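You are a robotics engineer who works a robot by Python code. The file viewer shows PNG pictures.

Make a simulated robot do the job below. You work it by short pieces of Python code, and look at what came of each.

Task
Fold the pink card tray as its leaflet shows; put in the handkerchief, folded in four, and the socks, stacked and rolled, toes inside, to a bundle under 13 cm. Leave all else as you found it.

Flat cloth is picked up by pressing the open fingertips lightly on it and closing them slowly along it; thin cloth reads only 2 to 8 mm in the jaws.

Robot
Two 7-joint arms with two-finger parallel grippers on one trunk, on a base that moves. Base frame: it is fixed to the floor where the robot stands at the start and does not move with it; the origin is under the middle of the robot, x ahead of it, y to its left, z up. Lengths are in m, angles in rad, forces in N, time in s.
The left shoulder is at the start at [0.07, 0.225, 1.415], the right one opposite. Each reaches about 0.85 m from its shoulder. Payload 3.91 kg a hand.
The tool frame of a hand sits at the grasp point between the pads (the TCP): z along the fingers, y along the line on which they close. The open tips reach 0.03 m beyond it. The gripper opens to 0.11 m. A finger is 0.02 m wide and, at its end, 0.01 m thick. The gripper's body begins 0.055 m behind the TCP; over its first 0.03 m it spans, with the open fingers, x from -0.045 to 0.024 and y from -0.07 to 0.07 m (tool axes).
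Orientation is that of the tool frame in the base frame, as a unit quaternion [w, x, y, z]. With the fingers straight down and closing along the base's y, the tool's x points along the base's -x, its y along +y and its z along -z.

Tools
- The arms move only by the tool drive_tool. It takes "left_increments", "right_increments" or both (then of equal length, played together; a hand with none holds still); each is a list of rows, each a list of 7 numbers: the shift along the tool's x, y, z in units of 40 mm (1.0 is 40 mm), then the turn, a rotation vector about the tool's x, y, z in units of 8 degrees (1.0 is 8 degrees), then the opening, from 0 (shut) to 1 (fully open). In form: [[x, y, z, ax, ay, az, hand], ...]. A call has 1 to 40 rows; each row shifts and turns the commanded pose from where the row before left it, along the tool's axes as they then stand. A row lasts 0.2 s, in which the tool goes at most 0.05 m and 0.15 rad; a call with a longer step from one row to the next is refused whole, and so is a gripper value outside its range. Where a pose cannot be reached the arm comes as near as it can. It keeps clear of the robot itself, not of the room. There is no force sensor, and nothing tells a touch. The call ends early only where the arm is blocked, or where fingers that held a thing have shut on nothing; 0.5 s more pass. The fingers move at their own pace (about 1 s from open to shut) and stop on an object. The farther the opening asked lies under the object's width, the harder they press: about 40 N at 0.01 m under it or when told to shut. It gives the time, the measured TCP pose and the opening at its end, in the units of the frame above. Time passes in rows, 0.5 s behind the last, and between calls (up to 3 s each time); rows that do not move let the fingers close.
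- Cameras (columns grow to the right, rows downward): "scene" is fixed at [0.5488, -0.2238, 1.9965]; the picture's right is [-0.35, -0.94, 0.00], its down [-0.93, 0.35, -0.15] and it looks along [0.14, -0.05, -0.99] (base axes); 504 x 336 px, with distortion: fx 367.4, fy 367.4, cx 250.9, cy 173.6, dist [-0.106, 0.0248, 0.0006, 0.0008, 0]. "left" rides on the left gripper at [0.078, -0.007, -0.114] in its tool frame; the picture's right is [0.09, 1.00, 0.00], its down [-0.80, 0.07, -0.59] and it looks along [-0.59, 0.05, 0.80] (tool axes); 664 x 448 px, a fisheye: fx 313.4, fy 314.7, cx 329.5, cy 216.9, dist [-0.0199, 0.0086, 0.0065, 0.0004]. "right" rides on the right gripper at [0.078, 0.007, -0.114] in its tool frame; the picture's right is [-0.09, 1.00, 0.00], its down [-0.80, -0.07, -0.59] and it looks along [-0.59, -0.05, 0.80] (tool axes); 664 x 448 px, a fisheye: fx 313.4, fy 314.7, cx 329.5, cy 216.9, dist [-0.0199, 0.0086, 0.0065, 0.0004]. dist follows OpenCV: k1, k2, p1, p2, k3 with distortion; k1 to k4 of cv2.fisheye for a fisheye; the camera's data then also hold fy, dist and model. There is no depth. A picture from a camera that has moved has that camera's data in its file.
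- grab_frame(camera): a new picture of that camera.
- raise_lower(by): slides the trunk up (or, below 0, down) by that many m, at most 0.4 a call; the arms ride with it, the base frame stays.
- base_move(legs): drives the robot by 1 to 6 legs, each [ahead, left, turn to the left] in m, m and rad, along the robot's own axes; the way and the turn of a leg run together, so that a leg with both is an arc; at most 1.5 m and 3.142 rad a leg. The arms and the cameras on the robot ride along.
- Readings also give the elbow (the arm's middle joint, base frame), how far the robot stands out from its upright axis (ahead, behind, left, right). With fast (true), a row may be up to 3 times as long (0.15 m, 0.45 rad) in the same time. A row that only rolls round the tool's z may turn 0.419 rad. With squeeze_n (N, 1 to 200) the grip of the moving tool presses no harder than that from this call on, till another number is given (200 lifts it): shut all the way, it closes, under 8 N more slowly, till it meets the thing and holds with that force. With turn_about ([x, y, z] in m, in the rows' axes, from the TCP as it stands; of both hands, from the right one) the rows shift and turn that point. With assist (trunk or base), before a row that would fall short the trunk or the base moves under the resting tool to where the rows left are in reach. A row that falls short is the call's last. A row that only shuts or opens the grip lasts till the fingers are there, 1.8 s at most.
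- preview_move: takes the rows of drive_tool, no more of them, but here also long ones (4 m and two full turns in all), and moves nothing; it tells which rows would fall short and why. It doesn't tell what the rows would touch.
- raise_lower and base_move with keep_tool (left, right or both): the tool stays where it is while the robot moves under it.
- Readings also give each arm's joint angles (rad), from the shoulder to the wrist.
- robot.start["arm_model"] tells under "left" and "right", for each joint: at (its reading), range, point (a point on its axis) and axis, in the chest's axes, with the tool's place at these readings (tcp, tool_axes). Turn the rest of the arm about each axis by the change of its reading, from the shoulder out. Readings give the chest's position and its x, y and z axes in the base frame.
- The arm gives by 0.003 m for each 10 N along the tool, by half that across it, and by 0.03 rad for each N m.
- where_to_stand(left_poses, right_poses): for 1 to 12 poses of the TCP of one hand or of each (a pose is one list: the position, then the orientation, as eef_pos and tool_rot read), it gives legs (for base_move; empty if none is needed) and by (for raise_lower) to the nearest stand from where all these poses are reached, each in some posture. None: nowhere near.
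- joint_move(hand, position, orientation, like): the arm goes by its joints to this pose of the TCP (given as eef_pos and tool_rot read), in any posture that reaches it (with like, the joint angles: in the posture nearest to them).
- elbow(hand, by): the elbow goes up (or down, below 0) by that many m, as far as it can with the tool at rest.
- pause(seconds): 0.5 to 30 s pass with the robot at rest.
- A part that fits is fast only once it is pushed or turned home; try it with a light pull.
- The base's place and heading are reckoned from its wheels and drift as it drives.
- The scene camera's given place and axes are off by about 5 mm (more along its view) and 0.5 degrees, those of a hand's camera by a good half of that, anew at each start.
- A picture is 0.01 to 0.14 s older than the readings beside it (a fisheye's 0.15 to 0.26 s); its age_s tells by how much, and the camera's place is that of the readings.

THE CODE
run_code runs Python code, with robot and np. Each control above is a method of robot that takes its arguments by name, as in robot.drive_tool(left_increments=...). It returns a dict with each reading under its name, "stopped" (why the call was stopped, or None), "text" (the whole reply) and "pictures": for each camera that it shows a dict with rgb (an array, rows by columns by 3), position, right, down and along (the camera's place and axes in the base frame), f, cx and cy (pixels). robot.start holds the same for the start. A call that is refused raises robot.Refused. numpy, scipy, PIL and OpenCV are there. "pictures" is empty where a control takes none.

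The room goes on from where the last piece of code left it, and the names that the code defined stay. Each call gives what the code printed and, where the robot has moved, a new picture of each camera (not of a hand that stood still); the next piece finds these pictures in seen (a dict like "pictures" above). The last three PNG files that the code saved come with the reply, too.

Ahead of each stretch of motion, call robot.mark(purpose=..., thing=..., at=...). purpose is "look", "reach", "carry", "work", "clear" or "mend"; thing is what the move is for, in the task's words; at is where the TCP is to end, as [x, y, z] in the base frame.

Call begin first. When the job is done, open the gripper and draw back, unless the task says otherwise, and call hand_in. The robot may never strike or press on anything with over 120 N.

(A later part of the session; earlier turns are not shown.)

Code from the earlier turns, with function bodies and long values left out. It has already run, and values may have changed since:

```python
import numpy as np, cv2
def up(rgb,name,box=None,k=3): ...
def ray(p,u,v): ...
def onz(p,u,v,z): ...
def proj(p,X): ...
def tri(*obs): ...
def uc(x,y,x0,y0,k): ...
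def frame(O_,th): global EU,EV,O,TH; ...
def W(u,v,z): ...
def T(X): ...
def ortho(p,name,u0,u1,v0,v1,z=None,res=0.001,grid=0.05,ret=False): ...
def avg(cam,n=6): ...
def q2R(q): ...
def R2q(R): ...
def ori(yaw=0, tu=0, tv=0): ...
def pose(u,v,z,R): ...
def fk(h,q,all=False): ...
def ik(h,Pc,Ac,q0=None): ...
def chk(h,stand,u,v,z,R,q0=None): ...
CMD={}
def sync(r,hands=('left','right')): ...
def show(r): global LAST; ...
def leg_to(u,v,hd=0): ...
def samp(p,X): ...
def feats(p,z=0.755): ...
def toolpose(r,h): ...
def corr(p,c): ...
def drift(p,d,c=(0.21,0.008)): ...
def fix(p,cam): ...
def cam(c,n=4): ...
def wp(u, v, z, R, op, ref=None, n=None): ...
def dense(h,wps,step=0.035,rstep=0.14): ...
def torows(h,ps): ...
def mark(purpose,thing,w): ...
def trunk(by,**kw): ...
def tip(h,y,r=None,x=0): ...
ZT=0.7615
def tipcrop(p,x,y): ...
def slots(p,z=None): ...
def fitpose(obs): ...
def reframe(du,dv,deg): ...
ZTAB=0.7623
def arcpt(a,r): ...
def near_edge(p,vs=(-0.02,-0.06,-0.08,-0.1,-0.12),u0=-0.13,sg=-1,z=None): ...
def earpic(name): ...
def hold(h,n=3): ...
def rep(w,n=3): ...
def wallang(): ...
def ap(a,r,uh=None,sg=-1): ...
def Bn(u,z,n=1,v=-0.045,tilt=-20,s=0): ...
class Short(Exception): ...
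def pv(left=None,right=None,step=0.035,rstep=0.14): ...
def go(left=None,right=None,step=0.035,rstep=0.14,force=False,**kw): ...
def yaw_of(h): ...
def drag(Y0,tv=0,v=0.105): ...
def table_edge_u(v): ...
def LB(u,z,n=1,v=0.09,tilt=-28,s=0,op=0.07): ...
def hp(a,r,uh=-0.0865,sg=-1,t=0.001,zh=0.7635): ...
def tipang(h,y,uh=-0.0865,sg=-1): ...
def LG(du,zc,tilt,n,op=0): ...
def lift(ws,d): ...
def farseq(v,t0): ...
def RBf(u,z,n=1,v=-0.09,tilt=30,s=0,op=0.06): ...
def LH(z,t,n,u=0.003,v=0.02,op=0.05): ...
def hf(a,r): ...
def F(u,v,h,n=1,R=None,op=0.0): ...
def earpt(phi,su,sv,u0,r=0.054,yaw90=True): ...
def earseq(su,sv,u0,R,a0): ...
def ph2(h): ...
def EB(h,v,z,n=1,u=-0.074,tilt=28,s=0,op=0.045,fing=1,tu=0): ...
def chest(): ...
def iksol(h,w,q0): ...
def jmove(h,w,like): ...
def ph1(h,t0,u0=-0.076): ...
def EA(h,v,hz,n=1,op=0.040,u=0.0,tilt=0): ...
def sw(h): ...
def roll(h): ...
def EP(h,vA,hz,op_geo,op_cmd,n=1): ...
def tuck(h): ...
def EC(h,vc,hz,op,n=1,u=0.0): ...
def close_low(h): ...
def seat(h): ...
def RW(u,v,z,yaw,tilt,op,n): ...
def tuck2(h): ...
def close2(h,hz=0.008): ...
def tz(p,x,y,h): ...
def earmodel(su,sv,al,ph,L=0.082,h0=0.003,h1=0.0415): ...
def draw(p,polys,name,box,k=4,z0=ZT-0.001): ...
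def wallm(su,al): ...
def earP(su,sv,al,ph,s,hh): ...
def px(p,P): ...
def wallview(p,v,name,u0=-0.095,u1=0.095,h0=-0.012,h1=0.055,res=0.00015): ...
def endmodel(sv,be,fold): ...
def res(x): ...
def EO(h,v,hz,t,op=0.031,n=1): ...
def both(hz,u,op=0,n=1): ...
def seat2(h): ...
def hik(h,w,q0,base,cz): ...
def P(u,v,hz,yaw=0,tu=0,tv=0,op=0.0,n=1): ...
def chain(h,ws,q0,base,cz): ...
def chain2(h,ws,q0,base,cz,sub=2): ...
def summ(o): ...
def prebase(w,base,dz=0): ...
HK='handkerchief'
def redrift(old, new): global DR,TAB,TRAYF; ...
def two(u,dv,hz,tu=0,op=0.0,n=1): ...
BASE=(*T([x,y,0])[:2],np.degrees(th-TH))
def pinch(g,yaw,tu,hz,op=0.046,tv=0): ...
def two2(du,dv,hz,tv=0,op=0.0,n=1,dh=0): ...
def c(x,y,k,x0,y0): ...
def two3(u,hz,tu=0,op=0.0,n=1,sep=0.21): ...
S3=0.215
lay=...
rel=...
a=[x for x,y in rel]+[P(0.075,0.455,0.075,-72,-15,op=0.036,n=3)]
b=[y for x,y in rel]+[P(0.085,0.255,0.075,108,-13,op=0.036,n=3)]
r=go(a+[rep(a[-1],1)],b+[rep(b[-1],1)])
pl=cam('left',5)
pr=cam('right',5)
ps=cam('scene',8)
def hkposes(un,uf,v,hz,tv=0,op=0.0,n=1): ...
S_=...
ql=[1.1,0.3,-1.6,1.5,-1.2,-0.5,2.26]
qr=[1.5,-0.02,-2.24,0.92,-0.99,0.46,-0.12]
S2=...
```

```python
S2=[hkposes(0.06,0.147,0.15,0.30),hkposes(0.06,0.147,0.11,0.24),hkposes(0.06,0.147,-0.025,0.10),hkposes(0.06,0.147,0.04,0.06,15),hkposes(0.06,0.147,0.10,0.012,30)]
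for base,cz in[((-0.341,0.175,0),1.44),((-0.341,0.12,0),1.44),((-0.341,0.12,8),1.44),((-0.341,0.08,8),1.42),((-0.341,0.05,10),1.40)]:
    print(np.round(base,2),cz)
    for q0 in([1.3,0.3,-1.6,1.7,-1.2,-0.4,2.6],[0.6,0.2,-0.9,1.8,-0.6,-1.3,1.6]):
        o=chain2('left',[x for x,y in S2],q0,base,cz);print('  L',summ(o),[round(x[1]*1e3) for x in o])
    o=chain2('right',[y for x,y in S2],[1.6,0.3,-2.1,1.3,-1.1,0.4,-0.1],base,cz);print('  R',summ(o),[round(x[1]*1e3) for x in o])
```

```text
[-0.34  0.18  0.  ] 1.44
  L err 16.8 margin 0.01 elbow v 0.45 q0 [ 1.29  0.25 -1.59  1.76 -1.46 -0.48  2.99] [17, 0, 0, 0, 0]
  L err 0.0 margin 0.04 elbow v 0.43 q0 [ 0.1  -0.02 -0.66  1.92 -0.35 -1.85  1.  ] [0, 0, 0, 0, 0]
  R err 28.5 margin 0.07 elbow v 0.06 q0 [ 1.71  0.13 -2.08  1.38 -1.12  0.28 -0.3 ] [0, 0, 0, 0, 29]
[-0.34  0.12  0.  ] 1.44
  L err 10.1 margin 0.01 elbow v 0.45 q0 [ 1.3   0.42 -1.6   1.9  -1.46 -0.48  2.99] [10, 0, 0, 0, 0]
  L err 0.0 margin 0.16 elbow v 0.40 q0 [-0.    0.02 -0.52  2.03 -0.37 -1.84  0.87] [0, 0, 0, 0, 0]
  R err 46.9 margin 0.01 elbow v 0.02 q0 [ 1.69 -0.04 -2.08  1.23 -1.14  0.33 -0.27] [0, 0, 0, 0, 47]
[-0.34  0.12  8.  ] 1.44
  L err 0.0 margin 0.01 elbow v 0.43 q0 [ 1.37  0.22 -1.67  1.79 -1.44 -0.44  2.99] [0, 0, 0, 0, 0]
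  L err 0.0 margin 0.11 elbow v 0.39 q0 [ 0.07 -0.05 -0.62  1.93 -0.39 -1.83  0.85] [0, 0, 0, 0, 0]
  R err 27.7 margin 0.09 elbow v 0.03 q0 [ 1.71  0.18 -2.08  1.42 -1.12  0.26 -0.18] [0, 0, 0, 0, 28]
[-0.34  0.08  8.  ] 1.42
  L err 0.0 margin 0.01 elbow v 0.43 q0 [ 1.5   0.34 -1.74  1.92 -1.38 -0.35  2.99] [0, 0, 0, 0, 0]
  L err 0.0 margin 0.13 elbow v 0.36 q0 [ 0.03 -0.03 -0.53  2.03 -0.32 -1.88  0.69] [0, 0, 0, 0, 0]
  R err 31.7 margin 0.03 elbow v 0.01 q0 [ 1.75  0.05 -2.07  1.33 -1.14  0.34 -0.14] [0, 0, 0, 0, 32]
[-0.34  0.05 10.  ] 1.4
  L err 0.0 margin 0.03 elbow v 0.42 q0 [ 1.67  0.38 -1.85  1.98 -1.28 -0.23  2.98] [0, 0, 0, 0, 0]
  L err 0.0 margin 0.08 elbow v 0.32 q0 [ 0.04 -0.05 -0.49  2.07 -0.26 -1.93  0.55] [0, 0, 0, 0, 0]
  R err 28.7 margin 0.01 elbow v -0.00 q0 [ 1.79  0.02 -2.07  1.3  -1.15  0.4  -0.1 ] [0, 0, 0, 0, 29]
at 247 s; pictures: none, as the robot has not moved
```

```python
base=(-0.341,0.215,32)
HL=P(0.10,0.478,0.055,0,-13,op=0.026,n=None);HR=P(0.19,0.472,0.055,180,3,op=0.036,n=None)
pa,pb=prebase(HL,base),prebase(HR,base);print(T(pa['p']),T(pb['p']))
a=[P(0.10,0.415,0.075,-42,-14,op=0.03,n=5),pa|dict(n=5)];b=[P(0.165,0.28,0.078,140,-4,op=0.036,n=5),pb|dict(n=5)]
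print(pv(a,b))
mark('reach',HK,HL)
r=go(a,b);print('elbow',T(r['left_elbow']))
def bmove(base,**kw):
    r=robot.base_move(legs=[leg_to(*base)],**kw);g={h:CMD[h][2] for h in CMD};sync(r)
    for h in g: CMD[h][2]=g[h]
    show(r);print('elbow',T(r['left_elbow']));return r
r=bmove(base)
pl=cam('left',5);pr=cam('right',5);ps=cam('scene',8)
ortho(pl,'a.png',0.04,0.24,0.32,0.52,z=ZT,res=0.00025,grid=0.02)
ortho(pr,'b.png',0.04,0.24,0.32,0.52,z=ZT,res=0.00025,grid=0.02)
```

```text
[0.1305 0.3641 0.8465] [0.2265 0.3422 0.8473]
(10, 'every row is in reach')
t 250.0 stopped None chest z 1.2765 base [0.2678, 0.1661, -0.006]
  left uvz [0.1317 0.3643 0.8455] err mm [ 1.1  0.2 -1. ] rot err [-0.21  0.18  0.19] open 0.0255 q [ 1.24  0.27 -1.67  1.37 -1.1  -0.38  2.03]
  right uvz [0.2265 0.3434 0.847 ] err mm [-0.   1.3 -0.3] rot err [ 0.22 -0.11  0.29] open 0.0359 q [ 1.49 -0.02 -2.22  0.8  -1.02  0.42 -0.08]
elbow [-0.1275  0.5698  1.178 ]
t 251.7 stopped None chest z 1.2764 base [0.2851, 0.1995, 0.155]
  left uvz [0.0949 0.4781 0.8456] err mm [0. 0. 0.] rot err [0. 0. 0.] open 0.0255 q [ 1.24  0.27 -1.67  1.37 -1.1  -0.38  2.03]
  right uvz [0.1913 0.473  0.8466] err mm [0. 0. 0.] rot err [0. 0. 0.] open 0.0359 q [ 1.49 -0.01 -2.21  0.8  -1.02  0.41 -0.07]
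elbow [-0.1948  0.6391  1.178 ]
at 252 s; pictures: scene, right, left, a.png, b.png
```

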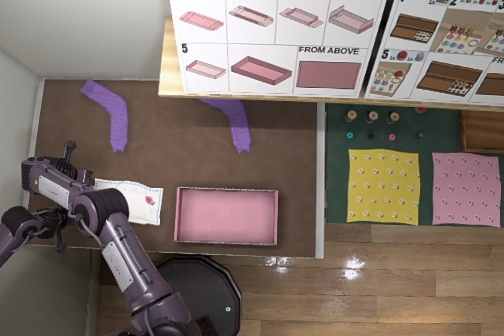

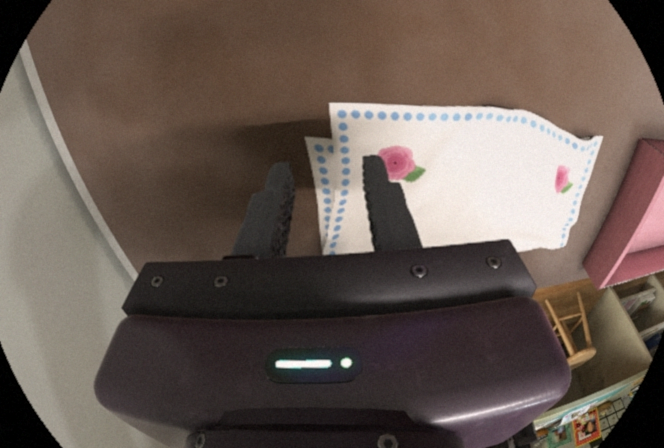

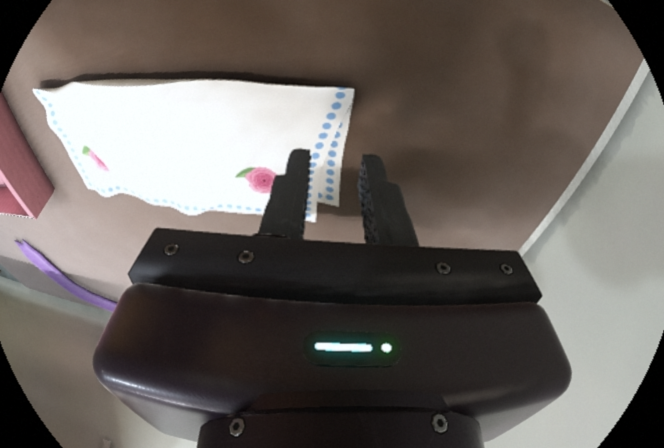

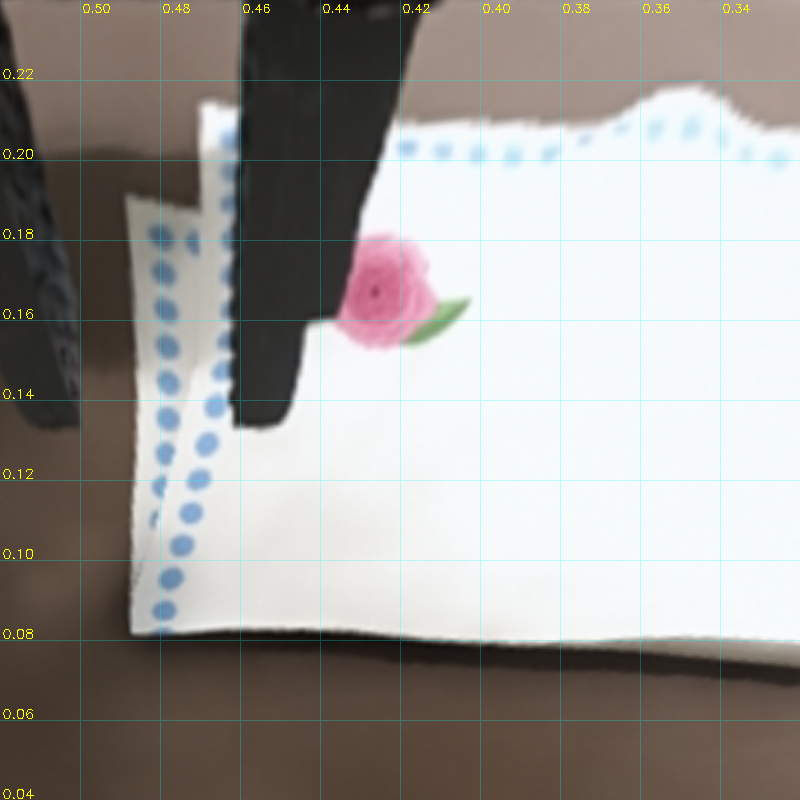

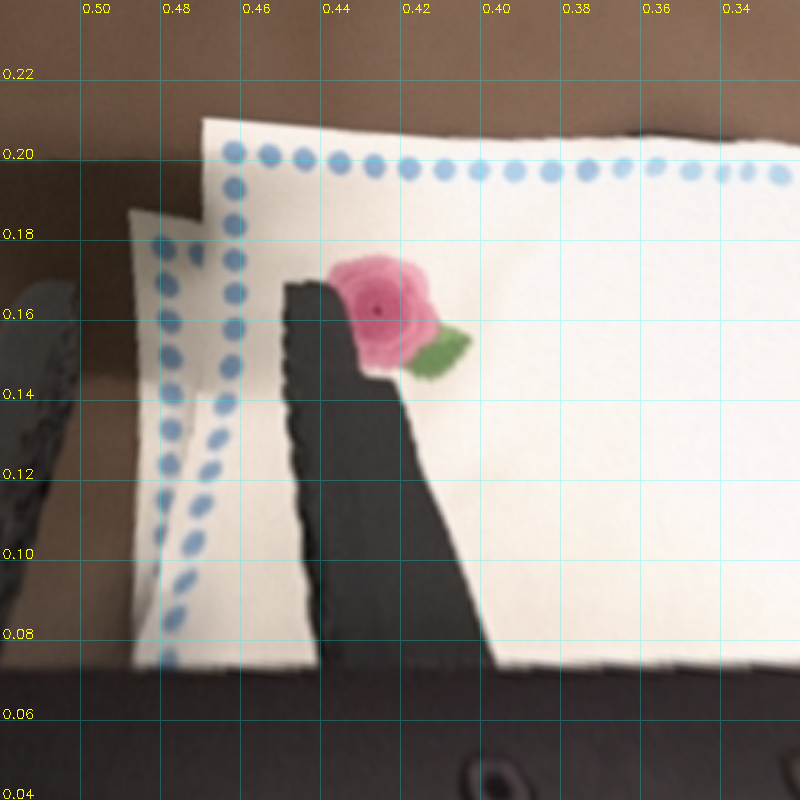

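```python
def N(u,v,hz,tv,op,n=1): return P(u,v,hz,0,-13,tv,op=op,n=n)
def Fa(u,v,hz,tv,op,n=1): return P(u,v,hz,180,3,tv,op=op,n=n)
a=[N(0.104,0.4775,0.02,2.7,0.024,2),N(0.104,0.4775,0.006,2.7,0.024),N(0.104,0.4775,0.0008,2.7,0.024),N(0.104,0.4775,0.0008,2.7,0.024),N(0.082,0.4775,0.0008,2.7,0.024,4),N(0.082,0.4775,0.0008,2.7,0.024)]
b=[Fa(0.191,0.472,0.02,2,0.036,2),Fa(0.191,0.472,0.005,2,0.036),Fa(0.191,0.472,-0.0005,2,0.036),Fa(0.191,0.472,-0.0005,2,0.036),Fa(0.169,0.472,-0.0005,2,0.036,4),Fa(0.169,0.472,-0.0005,2,0.036)]
flip=[(0.46,0.02,0),(0.44,0.07,-5),(0.37,0.105,-12),(0.30,0.07,-22),(0.25,0.015,-32)]
print(pv(a+[N(0.08,v,hz,t,0) for v,hz,t in flip],b+[Fa(0.167,v,hz,t,0) for v,hz,t in flip]))
mark('mend',HK,a[-1])
r=go(a,b)
print([np.round((tip(h,s)[2]-ZTAB)*1000,1) for h in('left','right') for s in(-1,1)])
pl=cam('left',3);pr=cam('right',3)
up(pl['rgb'],'a.png',(180,80,440,260),4);up(pr['rgb'],'b.png',(240,80,500,260),4)
```

```text
(19, "left hand would fall short: row 17, 18, 19 (row 17: the arm would meet the robot's body; short by 0.018 m and 0.035 rad; no clear posture reaches the last pose from here; it does with the base -0.071 m ahead and -0.071 to the left and the trunk moved by -0.15; it does with the tool turned by [-0.419, -0.175, -0.279] rad about the base axes; with assist the robot looks for a place from which the rows are in reach)")
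t 253.8 stopped None chest z 1.2765 base [0.2852, 0.1994, 0.155]
  left uvz [0.0772 0.4779 0.7944] err mm [ 1.9 -1.1  2.1] rot err [-0.23 -0.36  0.01] open 0.0237 q [ 1.13  0.31 -1.7   1.34 -0.96 -0.39  1.91]
  right uvz [0.1736 0.4733 0.7933] err mm [3.  0.2 1.6] rot err [ 0.05 -0.36 -0.31] open 0.0359 q [ 1.35 -0.13 -2.28  0.6  -1.    0.43 -0.09]
[np.float64(3.5), np.float64(2.4), np.float64(0.4), np.float64(1.7)]
at 254 s; pictures: scene, right, left, a.png, b.png
```

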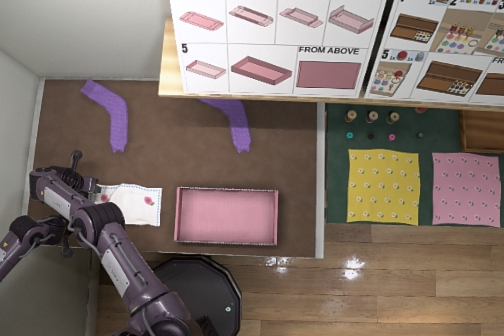

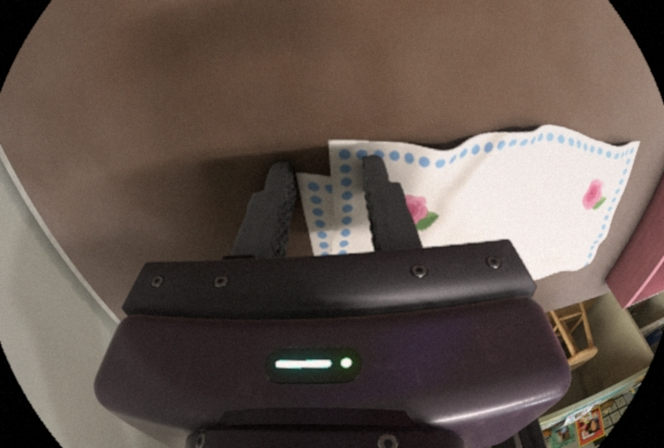

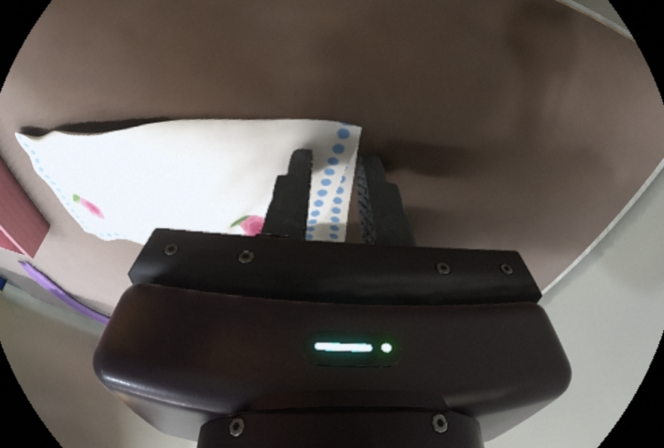

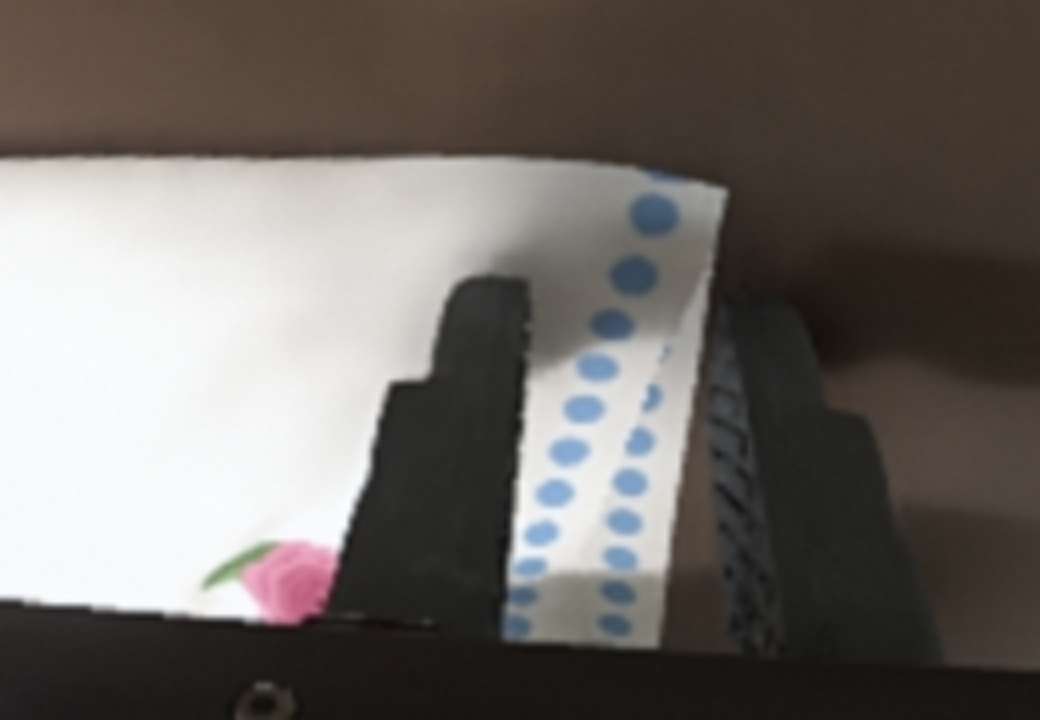

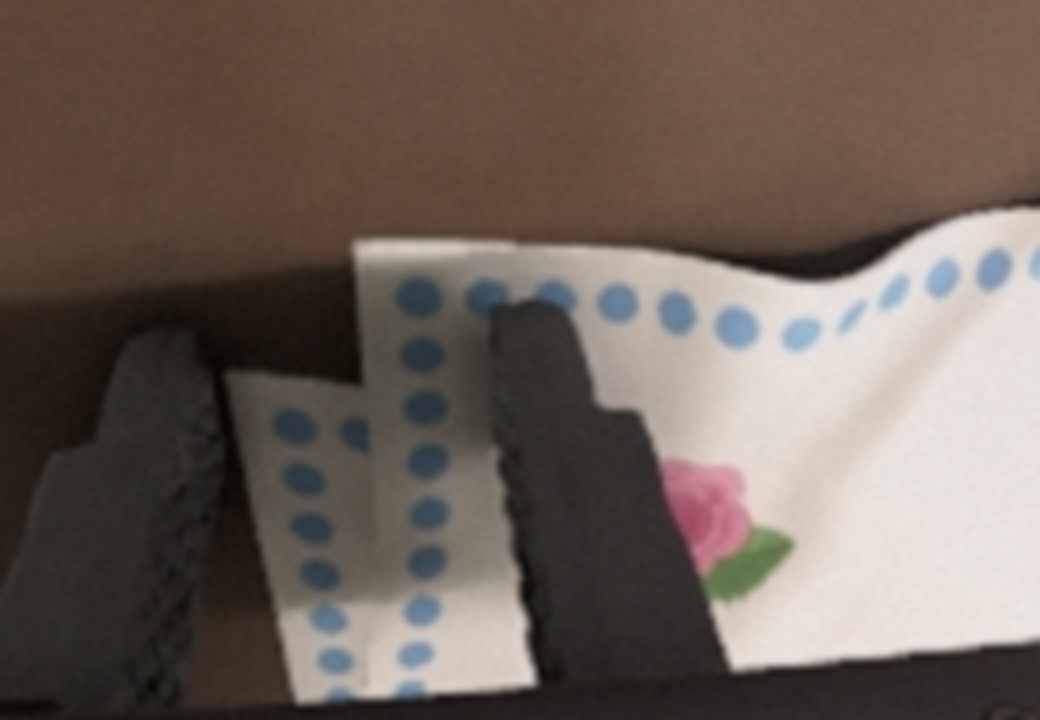

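```python
print('lower corner',np.round(T(onz(pr,*c(228,373,4,240,80),ZT-0.001))[:2],4),'top corner',np.round(T(onz(pr,*c(355,242,4,240,80),ZT))[:2],4))
def Fo(u,vo,hz,tv,op=0.036,n=1,tu=8): return wp(u,vo,ZTAB+hz,ori(180,tu,tv),op,ref=[0,-op/2,0.03],n=n)   # outer pad's tip
print(T(Fo(0.15,0.475,0,0)['p']))
b=[Fa(0.172,0.472,0.006,2,0.036),Fo(0.156,0.4765,0.006,6),Fo(0.154,0.4755,0.0005,6),Fo(0.154,0.4755,0.0005,6)]
a=[hold('left',4),N(0.060,0.4775,0.0012,2.7,0.024,4),N(0.060,0.4775,0.0012,2.7,0.024,2)]
mark('mend',HK,a[-1])
r=go(a,b)
print([np.round((tip(h,s)[2]-ZTAB)*1000,1) for h in('left','right') for s in(-1,1)])
pl=cam('left',3);pr=cam('right',3)
up(pl['rgb'],'a.png',(180,80,440,260),4);up(pr['rgb'],'b.png',(240,80,500,260),4)
```

```text
lower corner [0.1732 0.487 ] top corner [0.1907 0.4685]
[0.1542 0.457  0.792 ]
t 255.9 stopped None chest z 1.2763 base [0.2851, 0.1994, 0.155]
  left uvz [0.0548 0.4782 0.7944] err mm [ 1.5 -0.8  1.7] rot err [-0.23 -0.36  0.01] open 0.0237 q [ 1.14  0.37 -1.73  1.44 -0.94 -0.41  1.95]
  right uvz [0.1592 0.4626 0.7956] err mm [0.8 1.9 1.4] rot err [ 0.06 -0.05  0.18] open 0.0361 q [ 1.3  -0.21 -2.35  0.44 -1.1   0.6  -0.18]
[np.float64(3.5), np.float64(2.4), np.float64(1.9), np.float64(5.6)]
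at 256 s; pictures: scene, right, left, a.png, b.png
```

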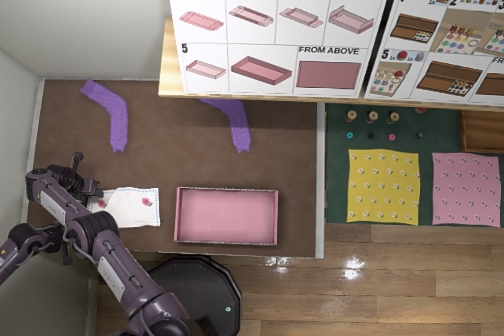

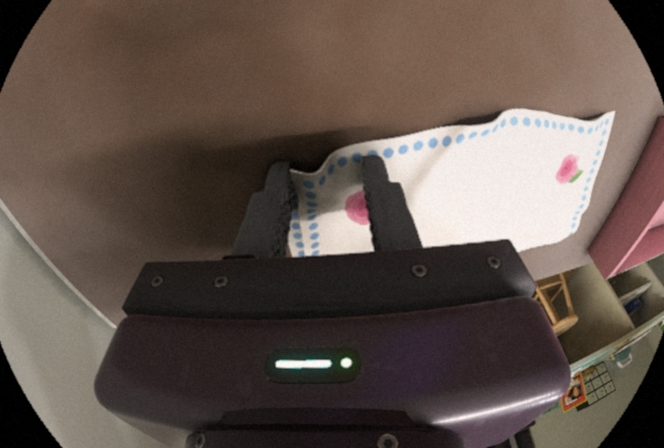

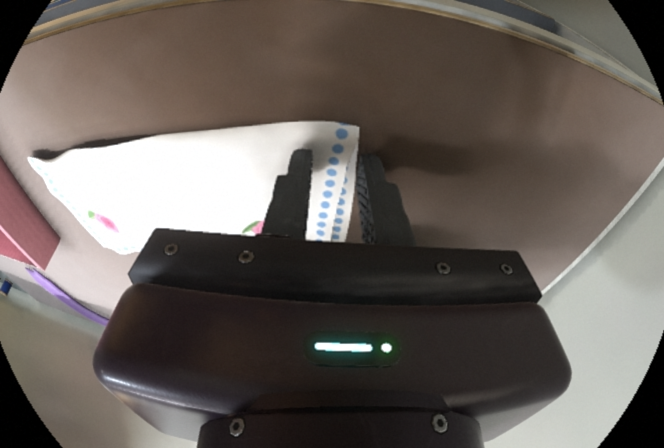

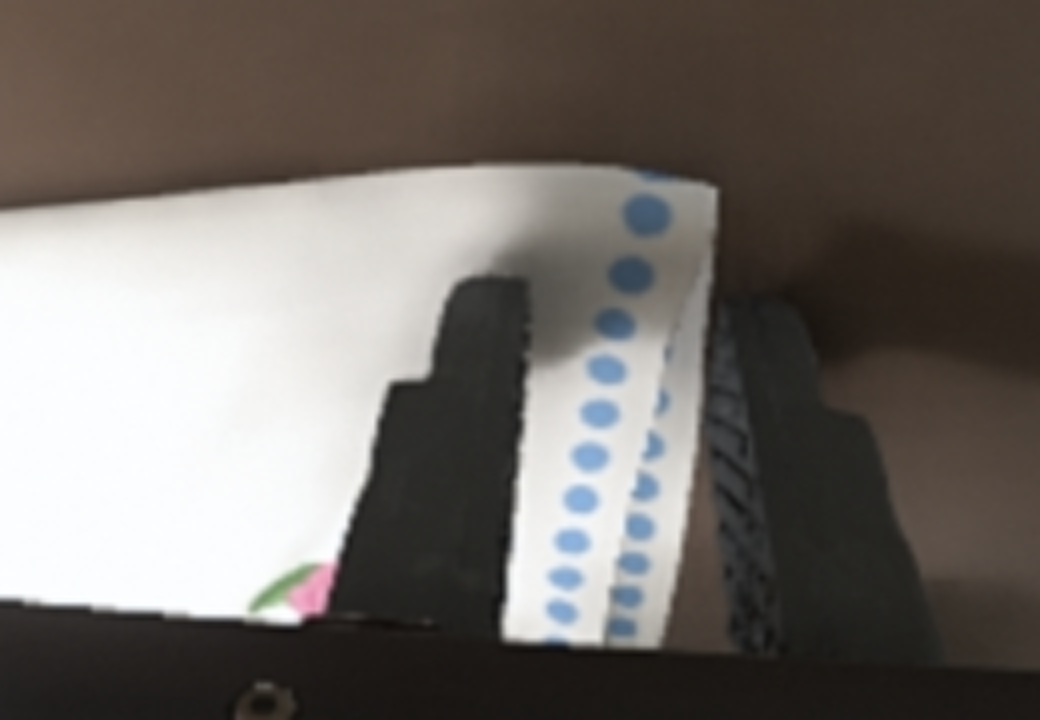

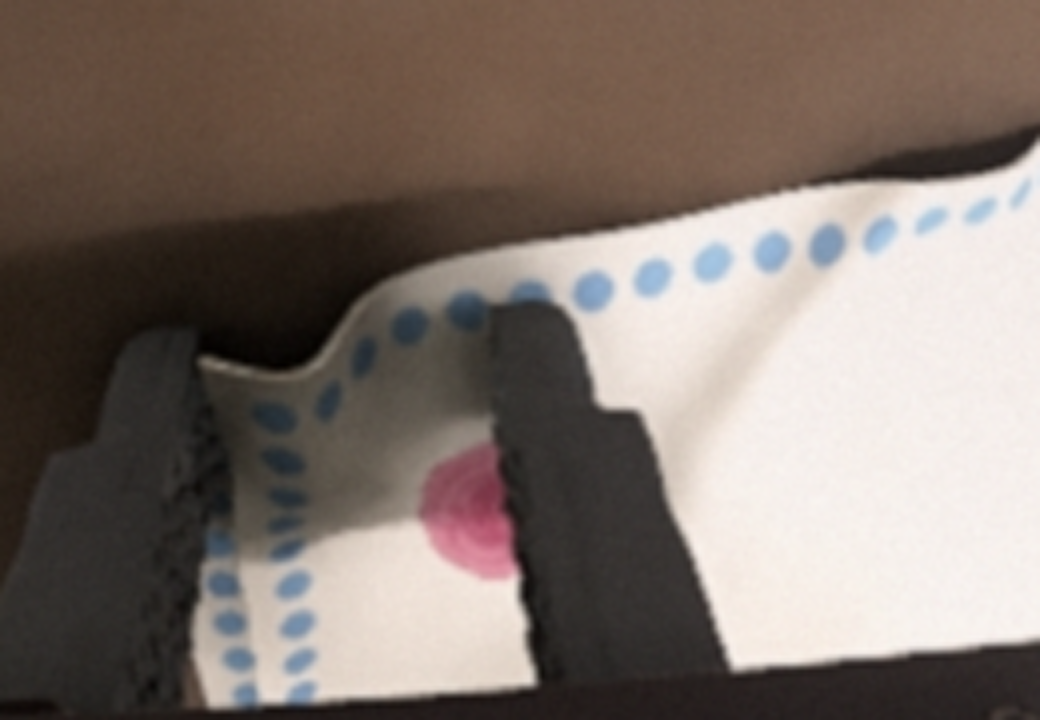

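```python
b=[Fo(0.154,0.477,0.008,5),Fo(0.148,0.492,0.013,2.5,tu=4),Fo(0.146,0.495,0.013,2,tu=3),Fo(0.146,0.495,0.013,2,tu=3)]
mark('mend',HK,b[-1])
r=go(right=b)
pl=cam('left',3);pr=cam('right',5)
up(pr['rgb'],'a.png',(240,80,500,260),4)
ortho(pr,'b.png',0.08,0.22,0.36,0.52,z=ZT,res=0.0002,grid=0.02)
ortho(pl,'c.png',0.02,0.16,0.36,0.52,z=ZT,res=0.0002,grid=0.02)
```

```text
t 257.1 stopped None chest z 1.2763 base [0.2851, 0.1994, 0.155]
  left uvz [0.055  0.478  0.7944] err mm [ 1.7 -0.9  1.7] rot err [-0.23 -0.36  0.01] open 0.0237 q [ 1.14  0.37 -1.73  1.44 -0.95 -0.41  1.95]
  right uvz [0.1481 0.4783 0.8059] err mm [0.5 0.2 0. ] rot err [-0.08  0.32  0.05] open 0.0359 q [ 1.37 -0.08 -2.15  0.73 -1.07  0.31 -0.08]
at 257 s; pictures: scene, right, a.png, b.png, c.png
```

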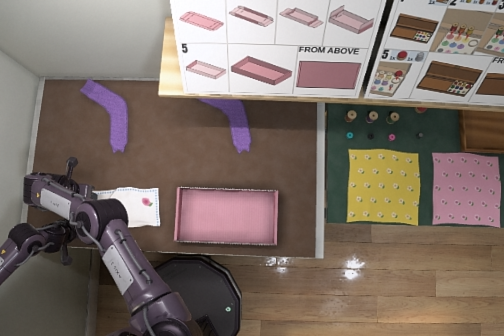

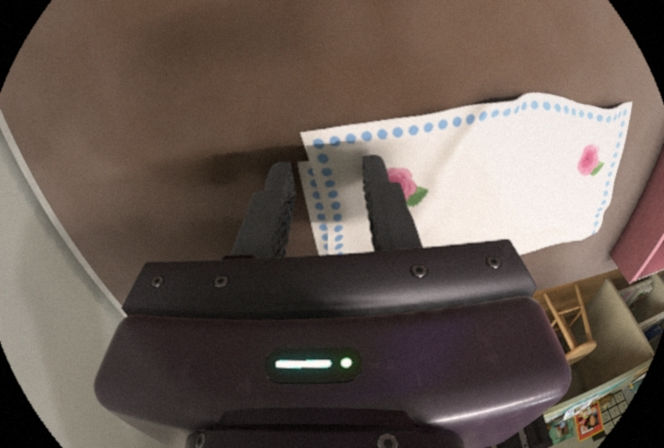

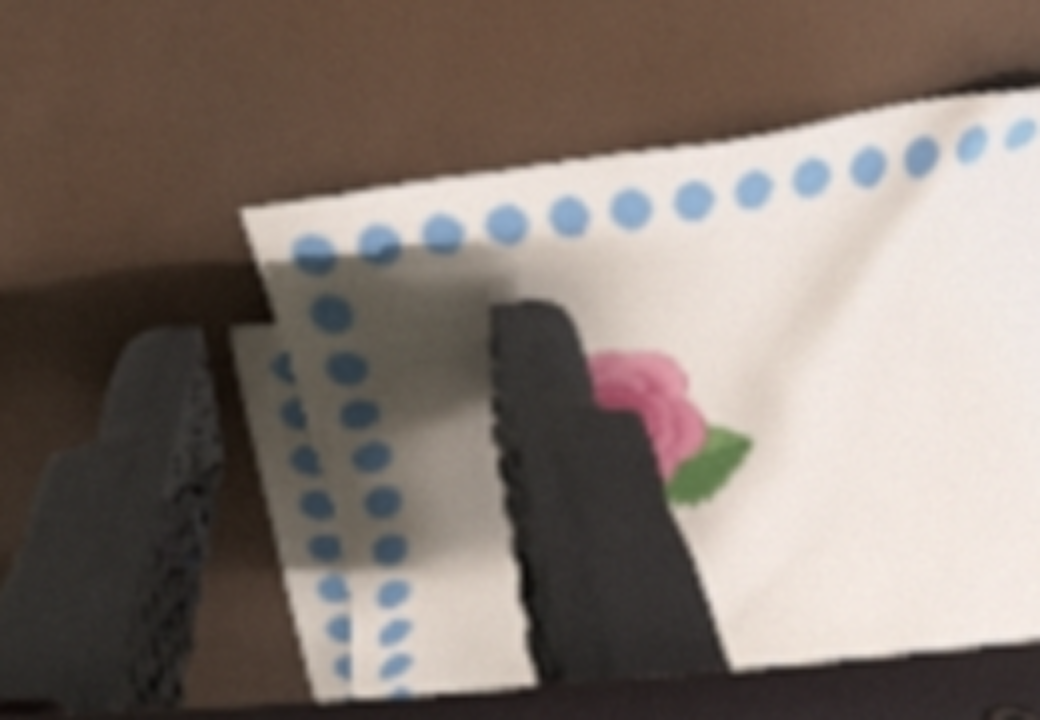

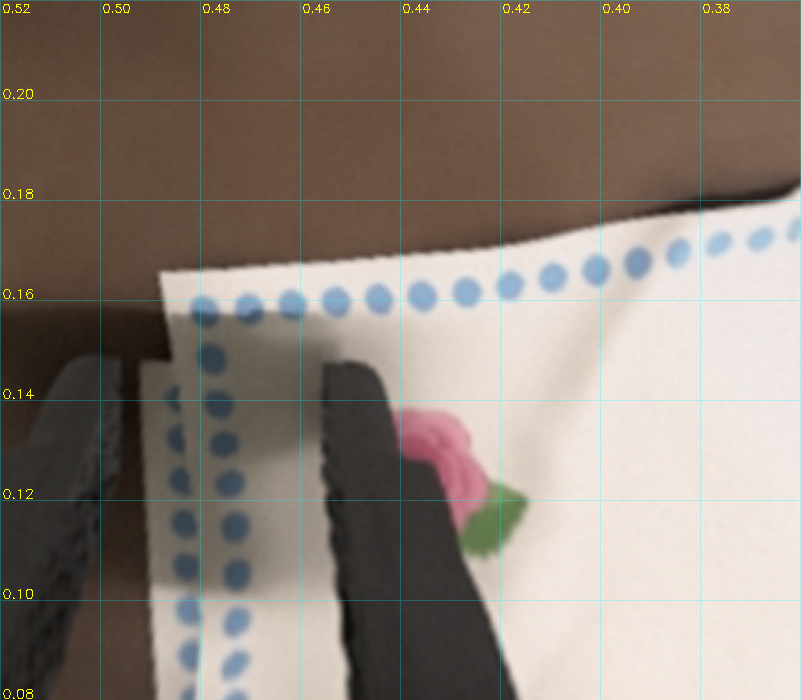

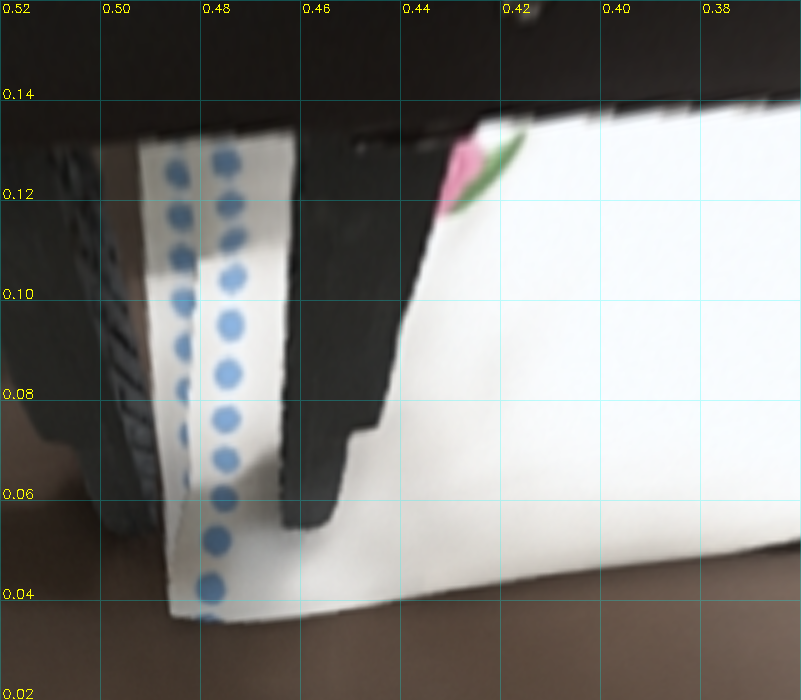

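```python
def F2(u,v,hz,tv,op,n=1): return P(u,v,hz,180,7,tv,op=op,n=n)
b=[F2(0.135,0.481,0.008,2.5,0.029,2),F2(0.134,0.480,0.0003,2.5,0.029,2),F2(0.134,0.480,0.0003,2.5,0.029,1)]
a=[hold('left',5)]
for k in range(1,8):
    t=k/7;opf=0.029*(1-t);opn=0.024*(1-t)
    b.append(F2(0.134,0.480-0.007*t,0.0003,min(5,2.5+4*t),opf));a.append(N(0.060,0.4775-0.008*t,0.0012,min(5,2.7+3.5*t),opn))
a.append(rep(a[-1],1));b.append(rep(b[-1],1))
mark('reach',HK,a[-1])
r=go(a,b)
pl=cam('left',3);pr=cam('right',3)
up(pl['rgb'],'a.png',(200,80,460,260),4);up(pr['rgb'],'b.png',(220,80,480,260),4)
```

```text
t 259.8 stopped None chest z 1.2763 base [0.2851, 0.1995, 0.155]
  left uvz [0.0541 0.4743 0.7962] err mm [0.8 2.1 3.6] rot err [ 0.28 -0.48  0.43] open 0.0062 q [ 1.13  0.38 -1.72  1.44 -0.94 -0.39  1.94]
  right uvz [0.1379 0.4786 0.7941] err mm [0.3 3.  1.8] rot err [0.16 0.1  0.07] open 0.0083 q [ 1.3  -0.21 -2.25  0.5  -1.12  0.48 -0.16]
at 260 s; pictures: scene, right, left, a.png, b.png
```

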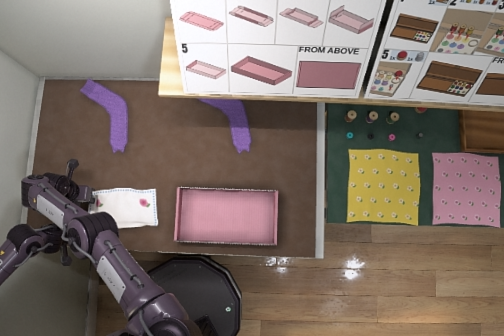

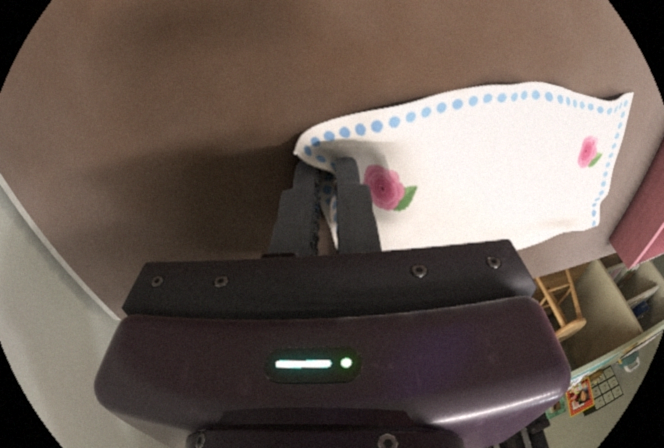

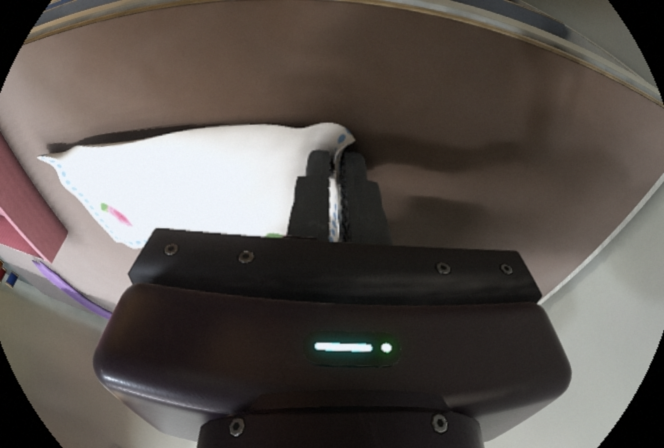

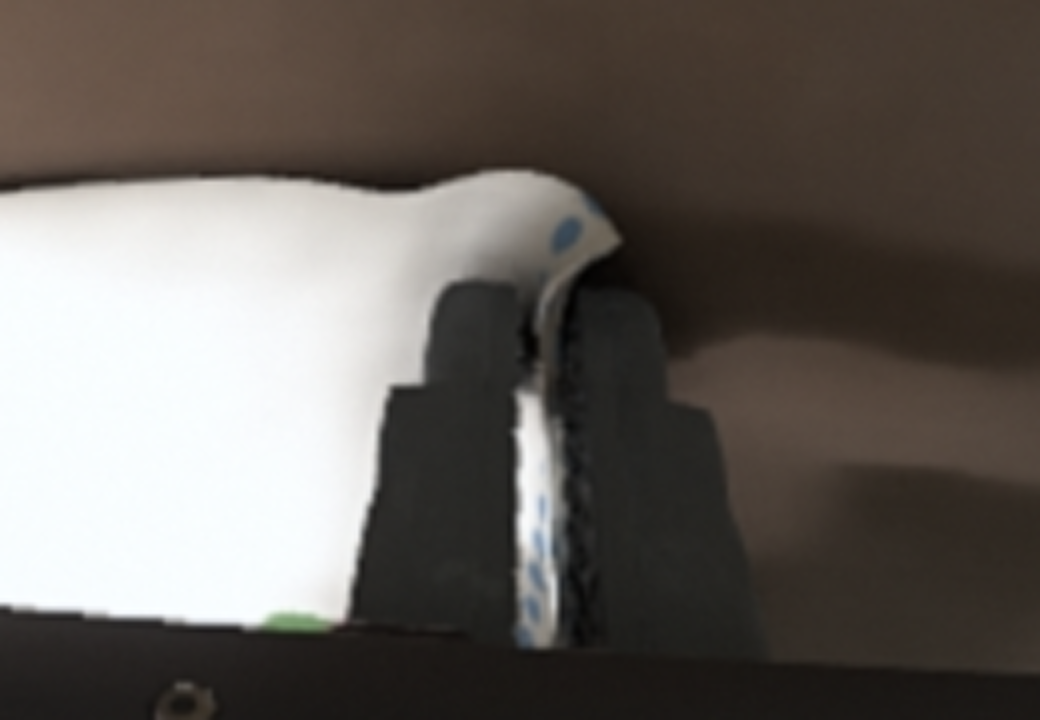

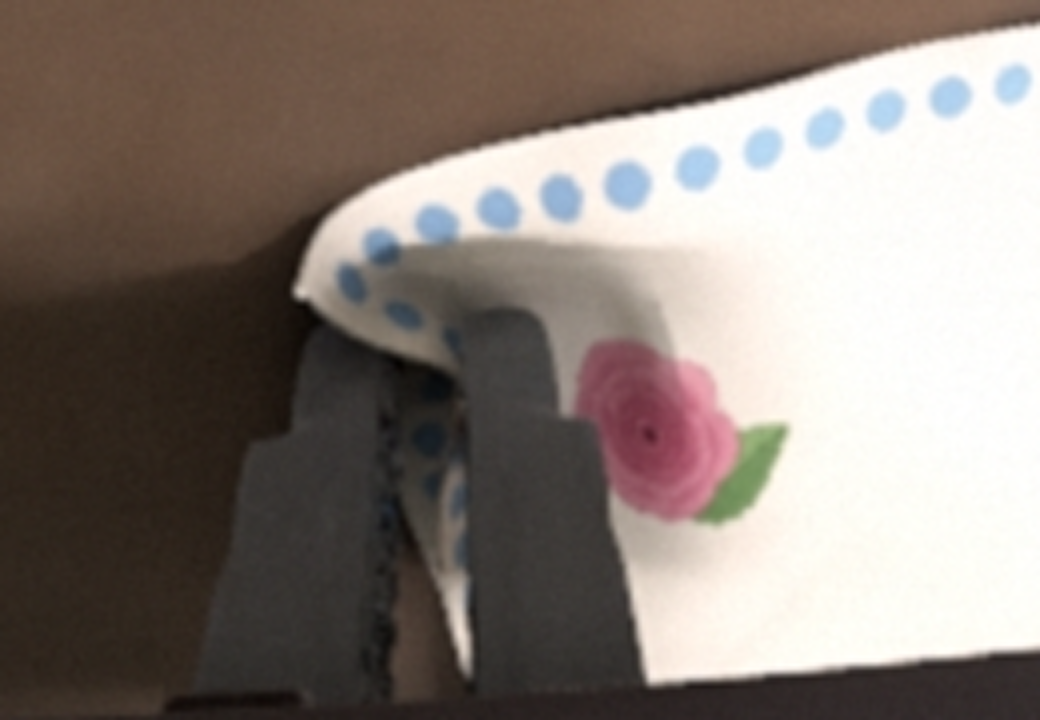

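```python
r=robot.pause(seconds=0.5);show(r)
pl=cam('left',5);pr=cam('right',8)
up(pl['rgb'],'a.png',(260,100,400,260),6);up(np.clip(pr['rgb']*1.3,0,255).astype('uint8'),'b.png',(260,100,400,260),6)
```

```text
t 260.3 stopped None chest z 1.2763 base [0.2851, 0.1994, 0.155]
  left uvz [0.054  0.4741 0.7962] err mm [0.7 2.  3.6] rot err [ 0.29 -0.48  0.32] open 0.0062 q [ 1.13  0.38 -1.72  1.44 -0.94 -0.39  1.94]
  right uvz [0.1379 0.4783 0.7941] err mm [0.3 2.7 1.8] rot err [0.05 0.08 0.08] open 0.0083 q [ 1.3  -0.21 -2.25  0.5  -1.12  0.49 -0.16]
at 260 s; pictures: scene, a.png, b.png
```

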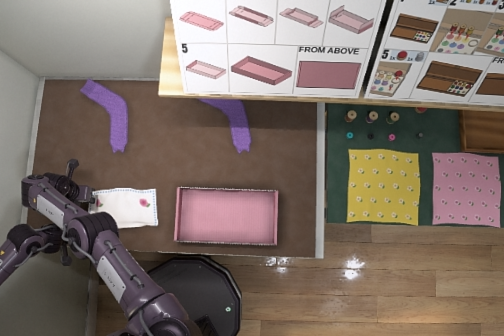

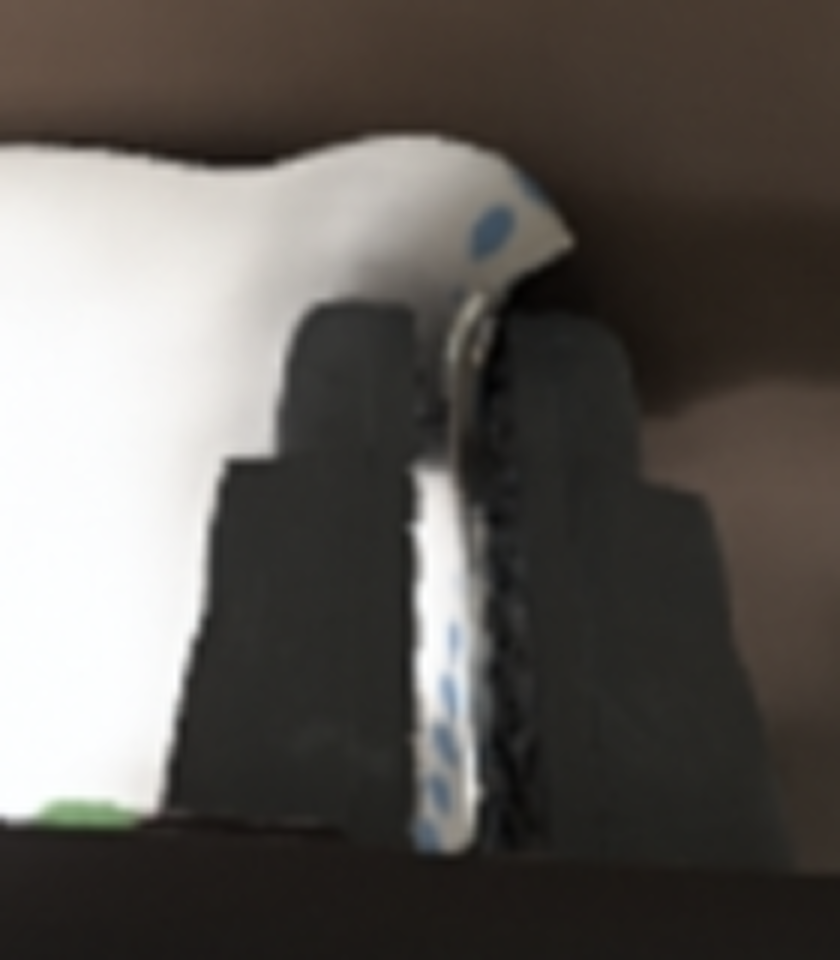

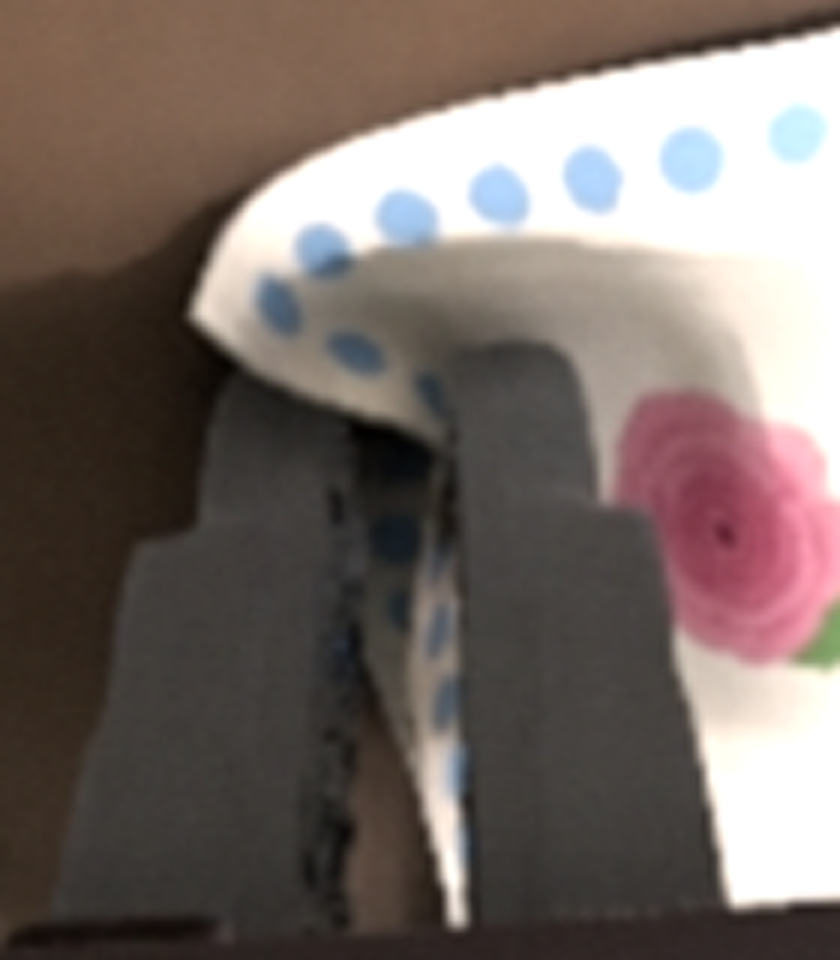

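```python
def two4(v,hz,tv,du=0,op=0.0,n=1,du2=None): return N(0.060+du,v-0.002,hz+0.001,tv,op,n),F2(0.134+(du if du2 is None else du2),v+0.002,hz,tv,op,n)
s_=[two4(0.471,0.005,5),two4(0.470,0.013,5),two4(0.467,0.03,4),two4(0.467,0.03,4,n=2)]
mark('work',HK,s_[-1][0])
r=go([x for x,y in s_],[y for x,y in s_])
pl=cam('left',5);pr=cam('right',5)
up(pl['rgb'],'a.png',(200,80,460,260),4);up(pr['rgb'],'b.png',(220,80,480,260),4)
```

```text
t 261.8 stopped None chest z 1.2762 base [0.2851, 0.1994, 0.155]
  left uvz [0.0534 0.4661 0.8222] err mm [ 0.1 -1.  -0.3] rot err [-0.07 -0.    0.16] open 0.0018 q [ 1.16  0.38 -1.68  1.51 -1.02 -0.41  2.01]
  right uvz [0.1376 0.4708 0.822 ] err mm [-0.  -0.3 -0. ] rot err [-0.16  0.24  0.15] open 0.0018 q [ 1.4  -0.07 -2.12  0.75 -1.15  0.36 -0.11]
at 262 s; pictures: scene, right, left, a.png, b.png
```

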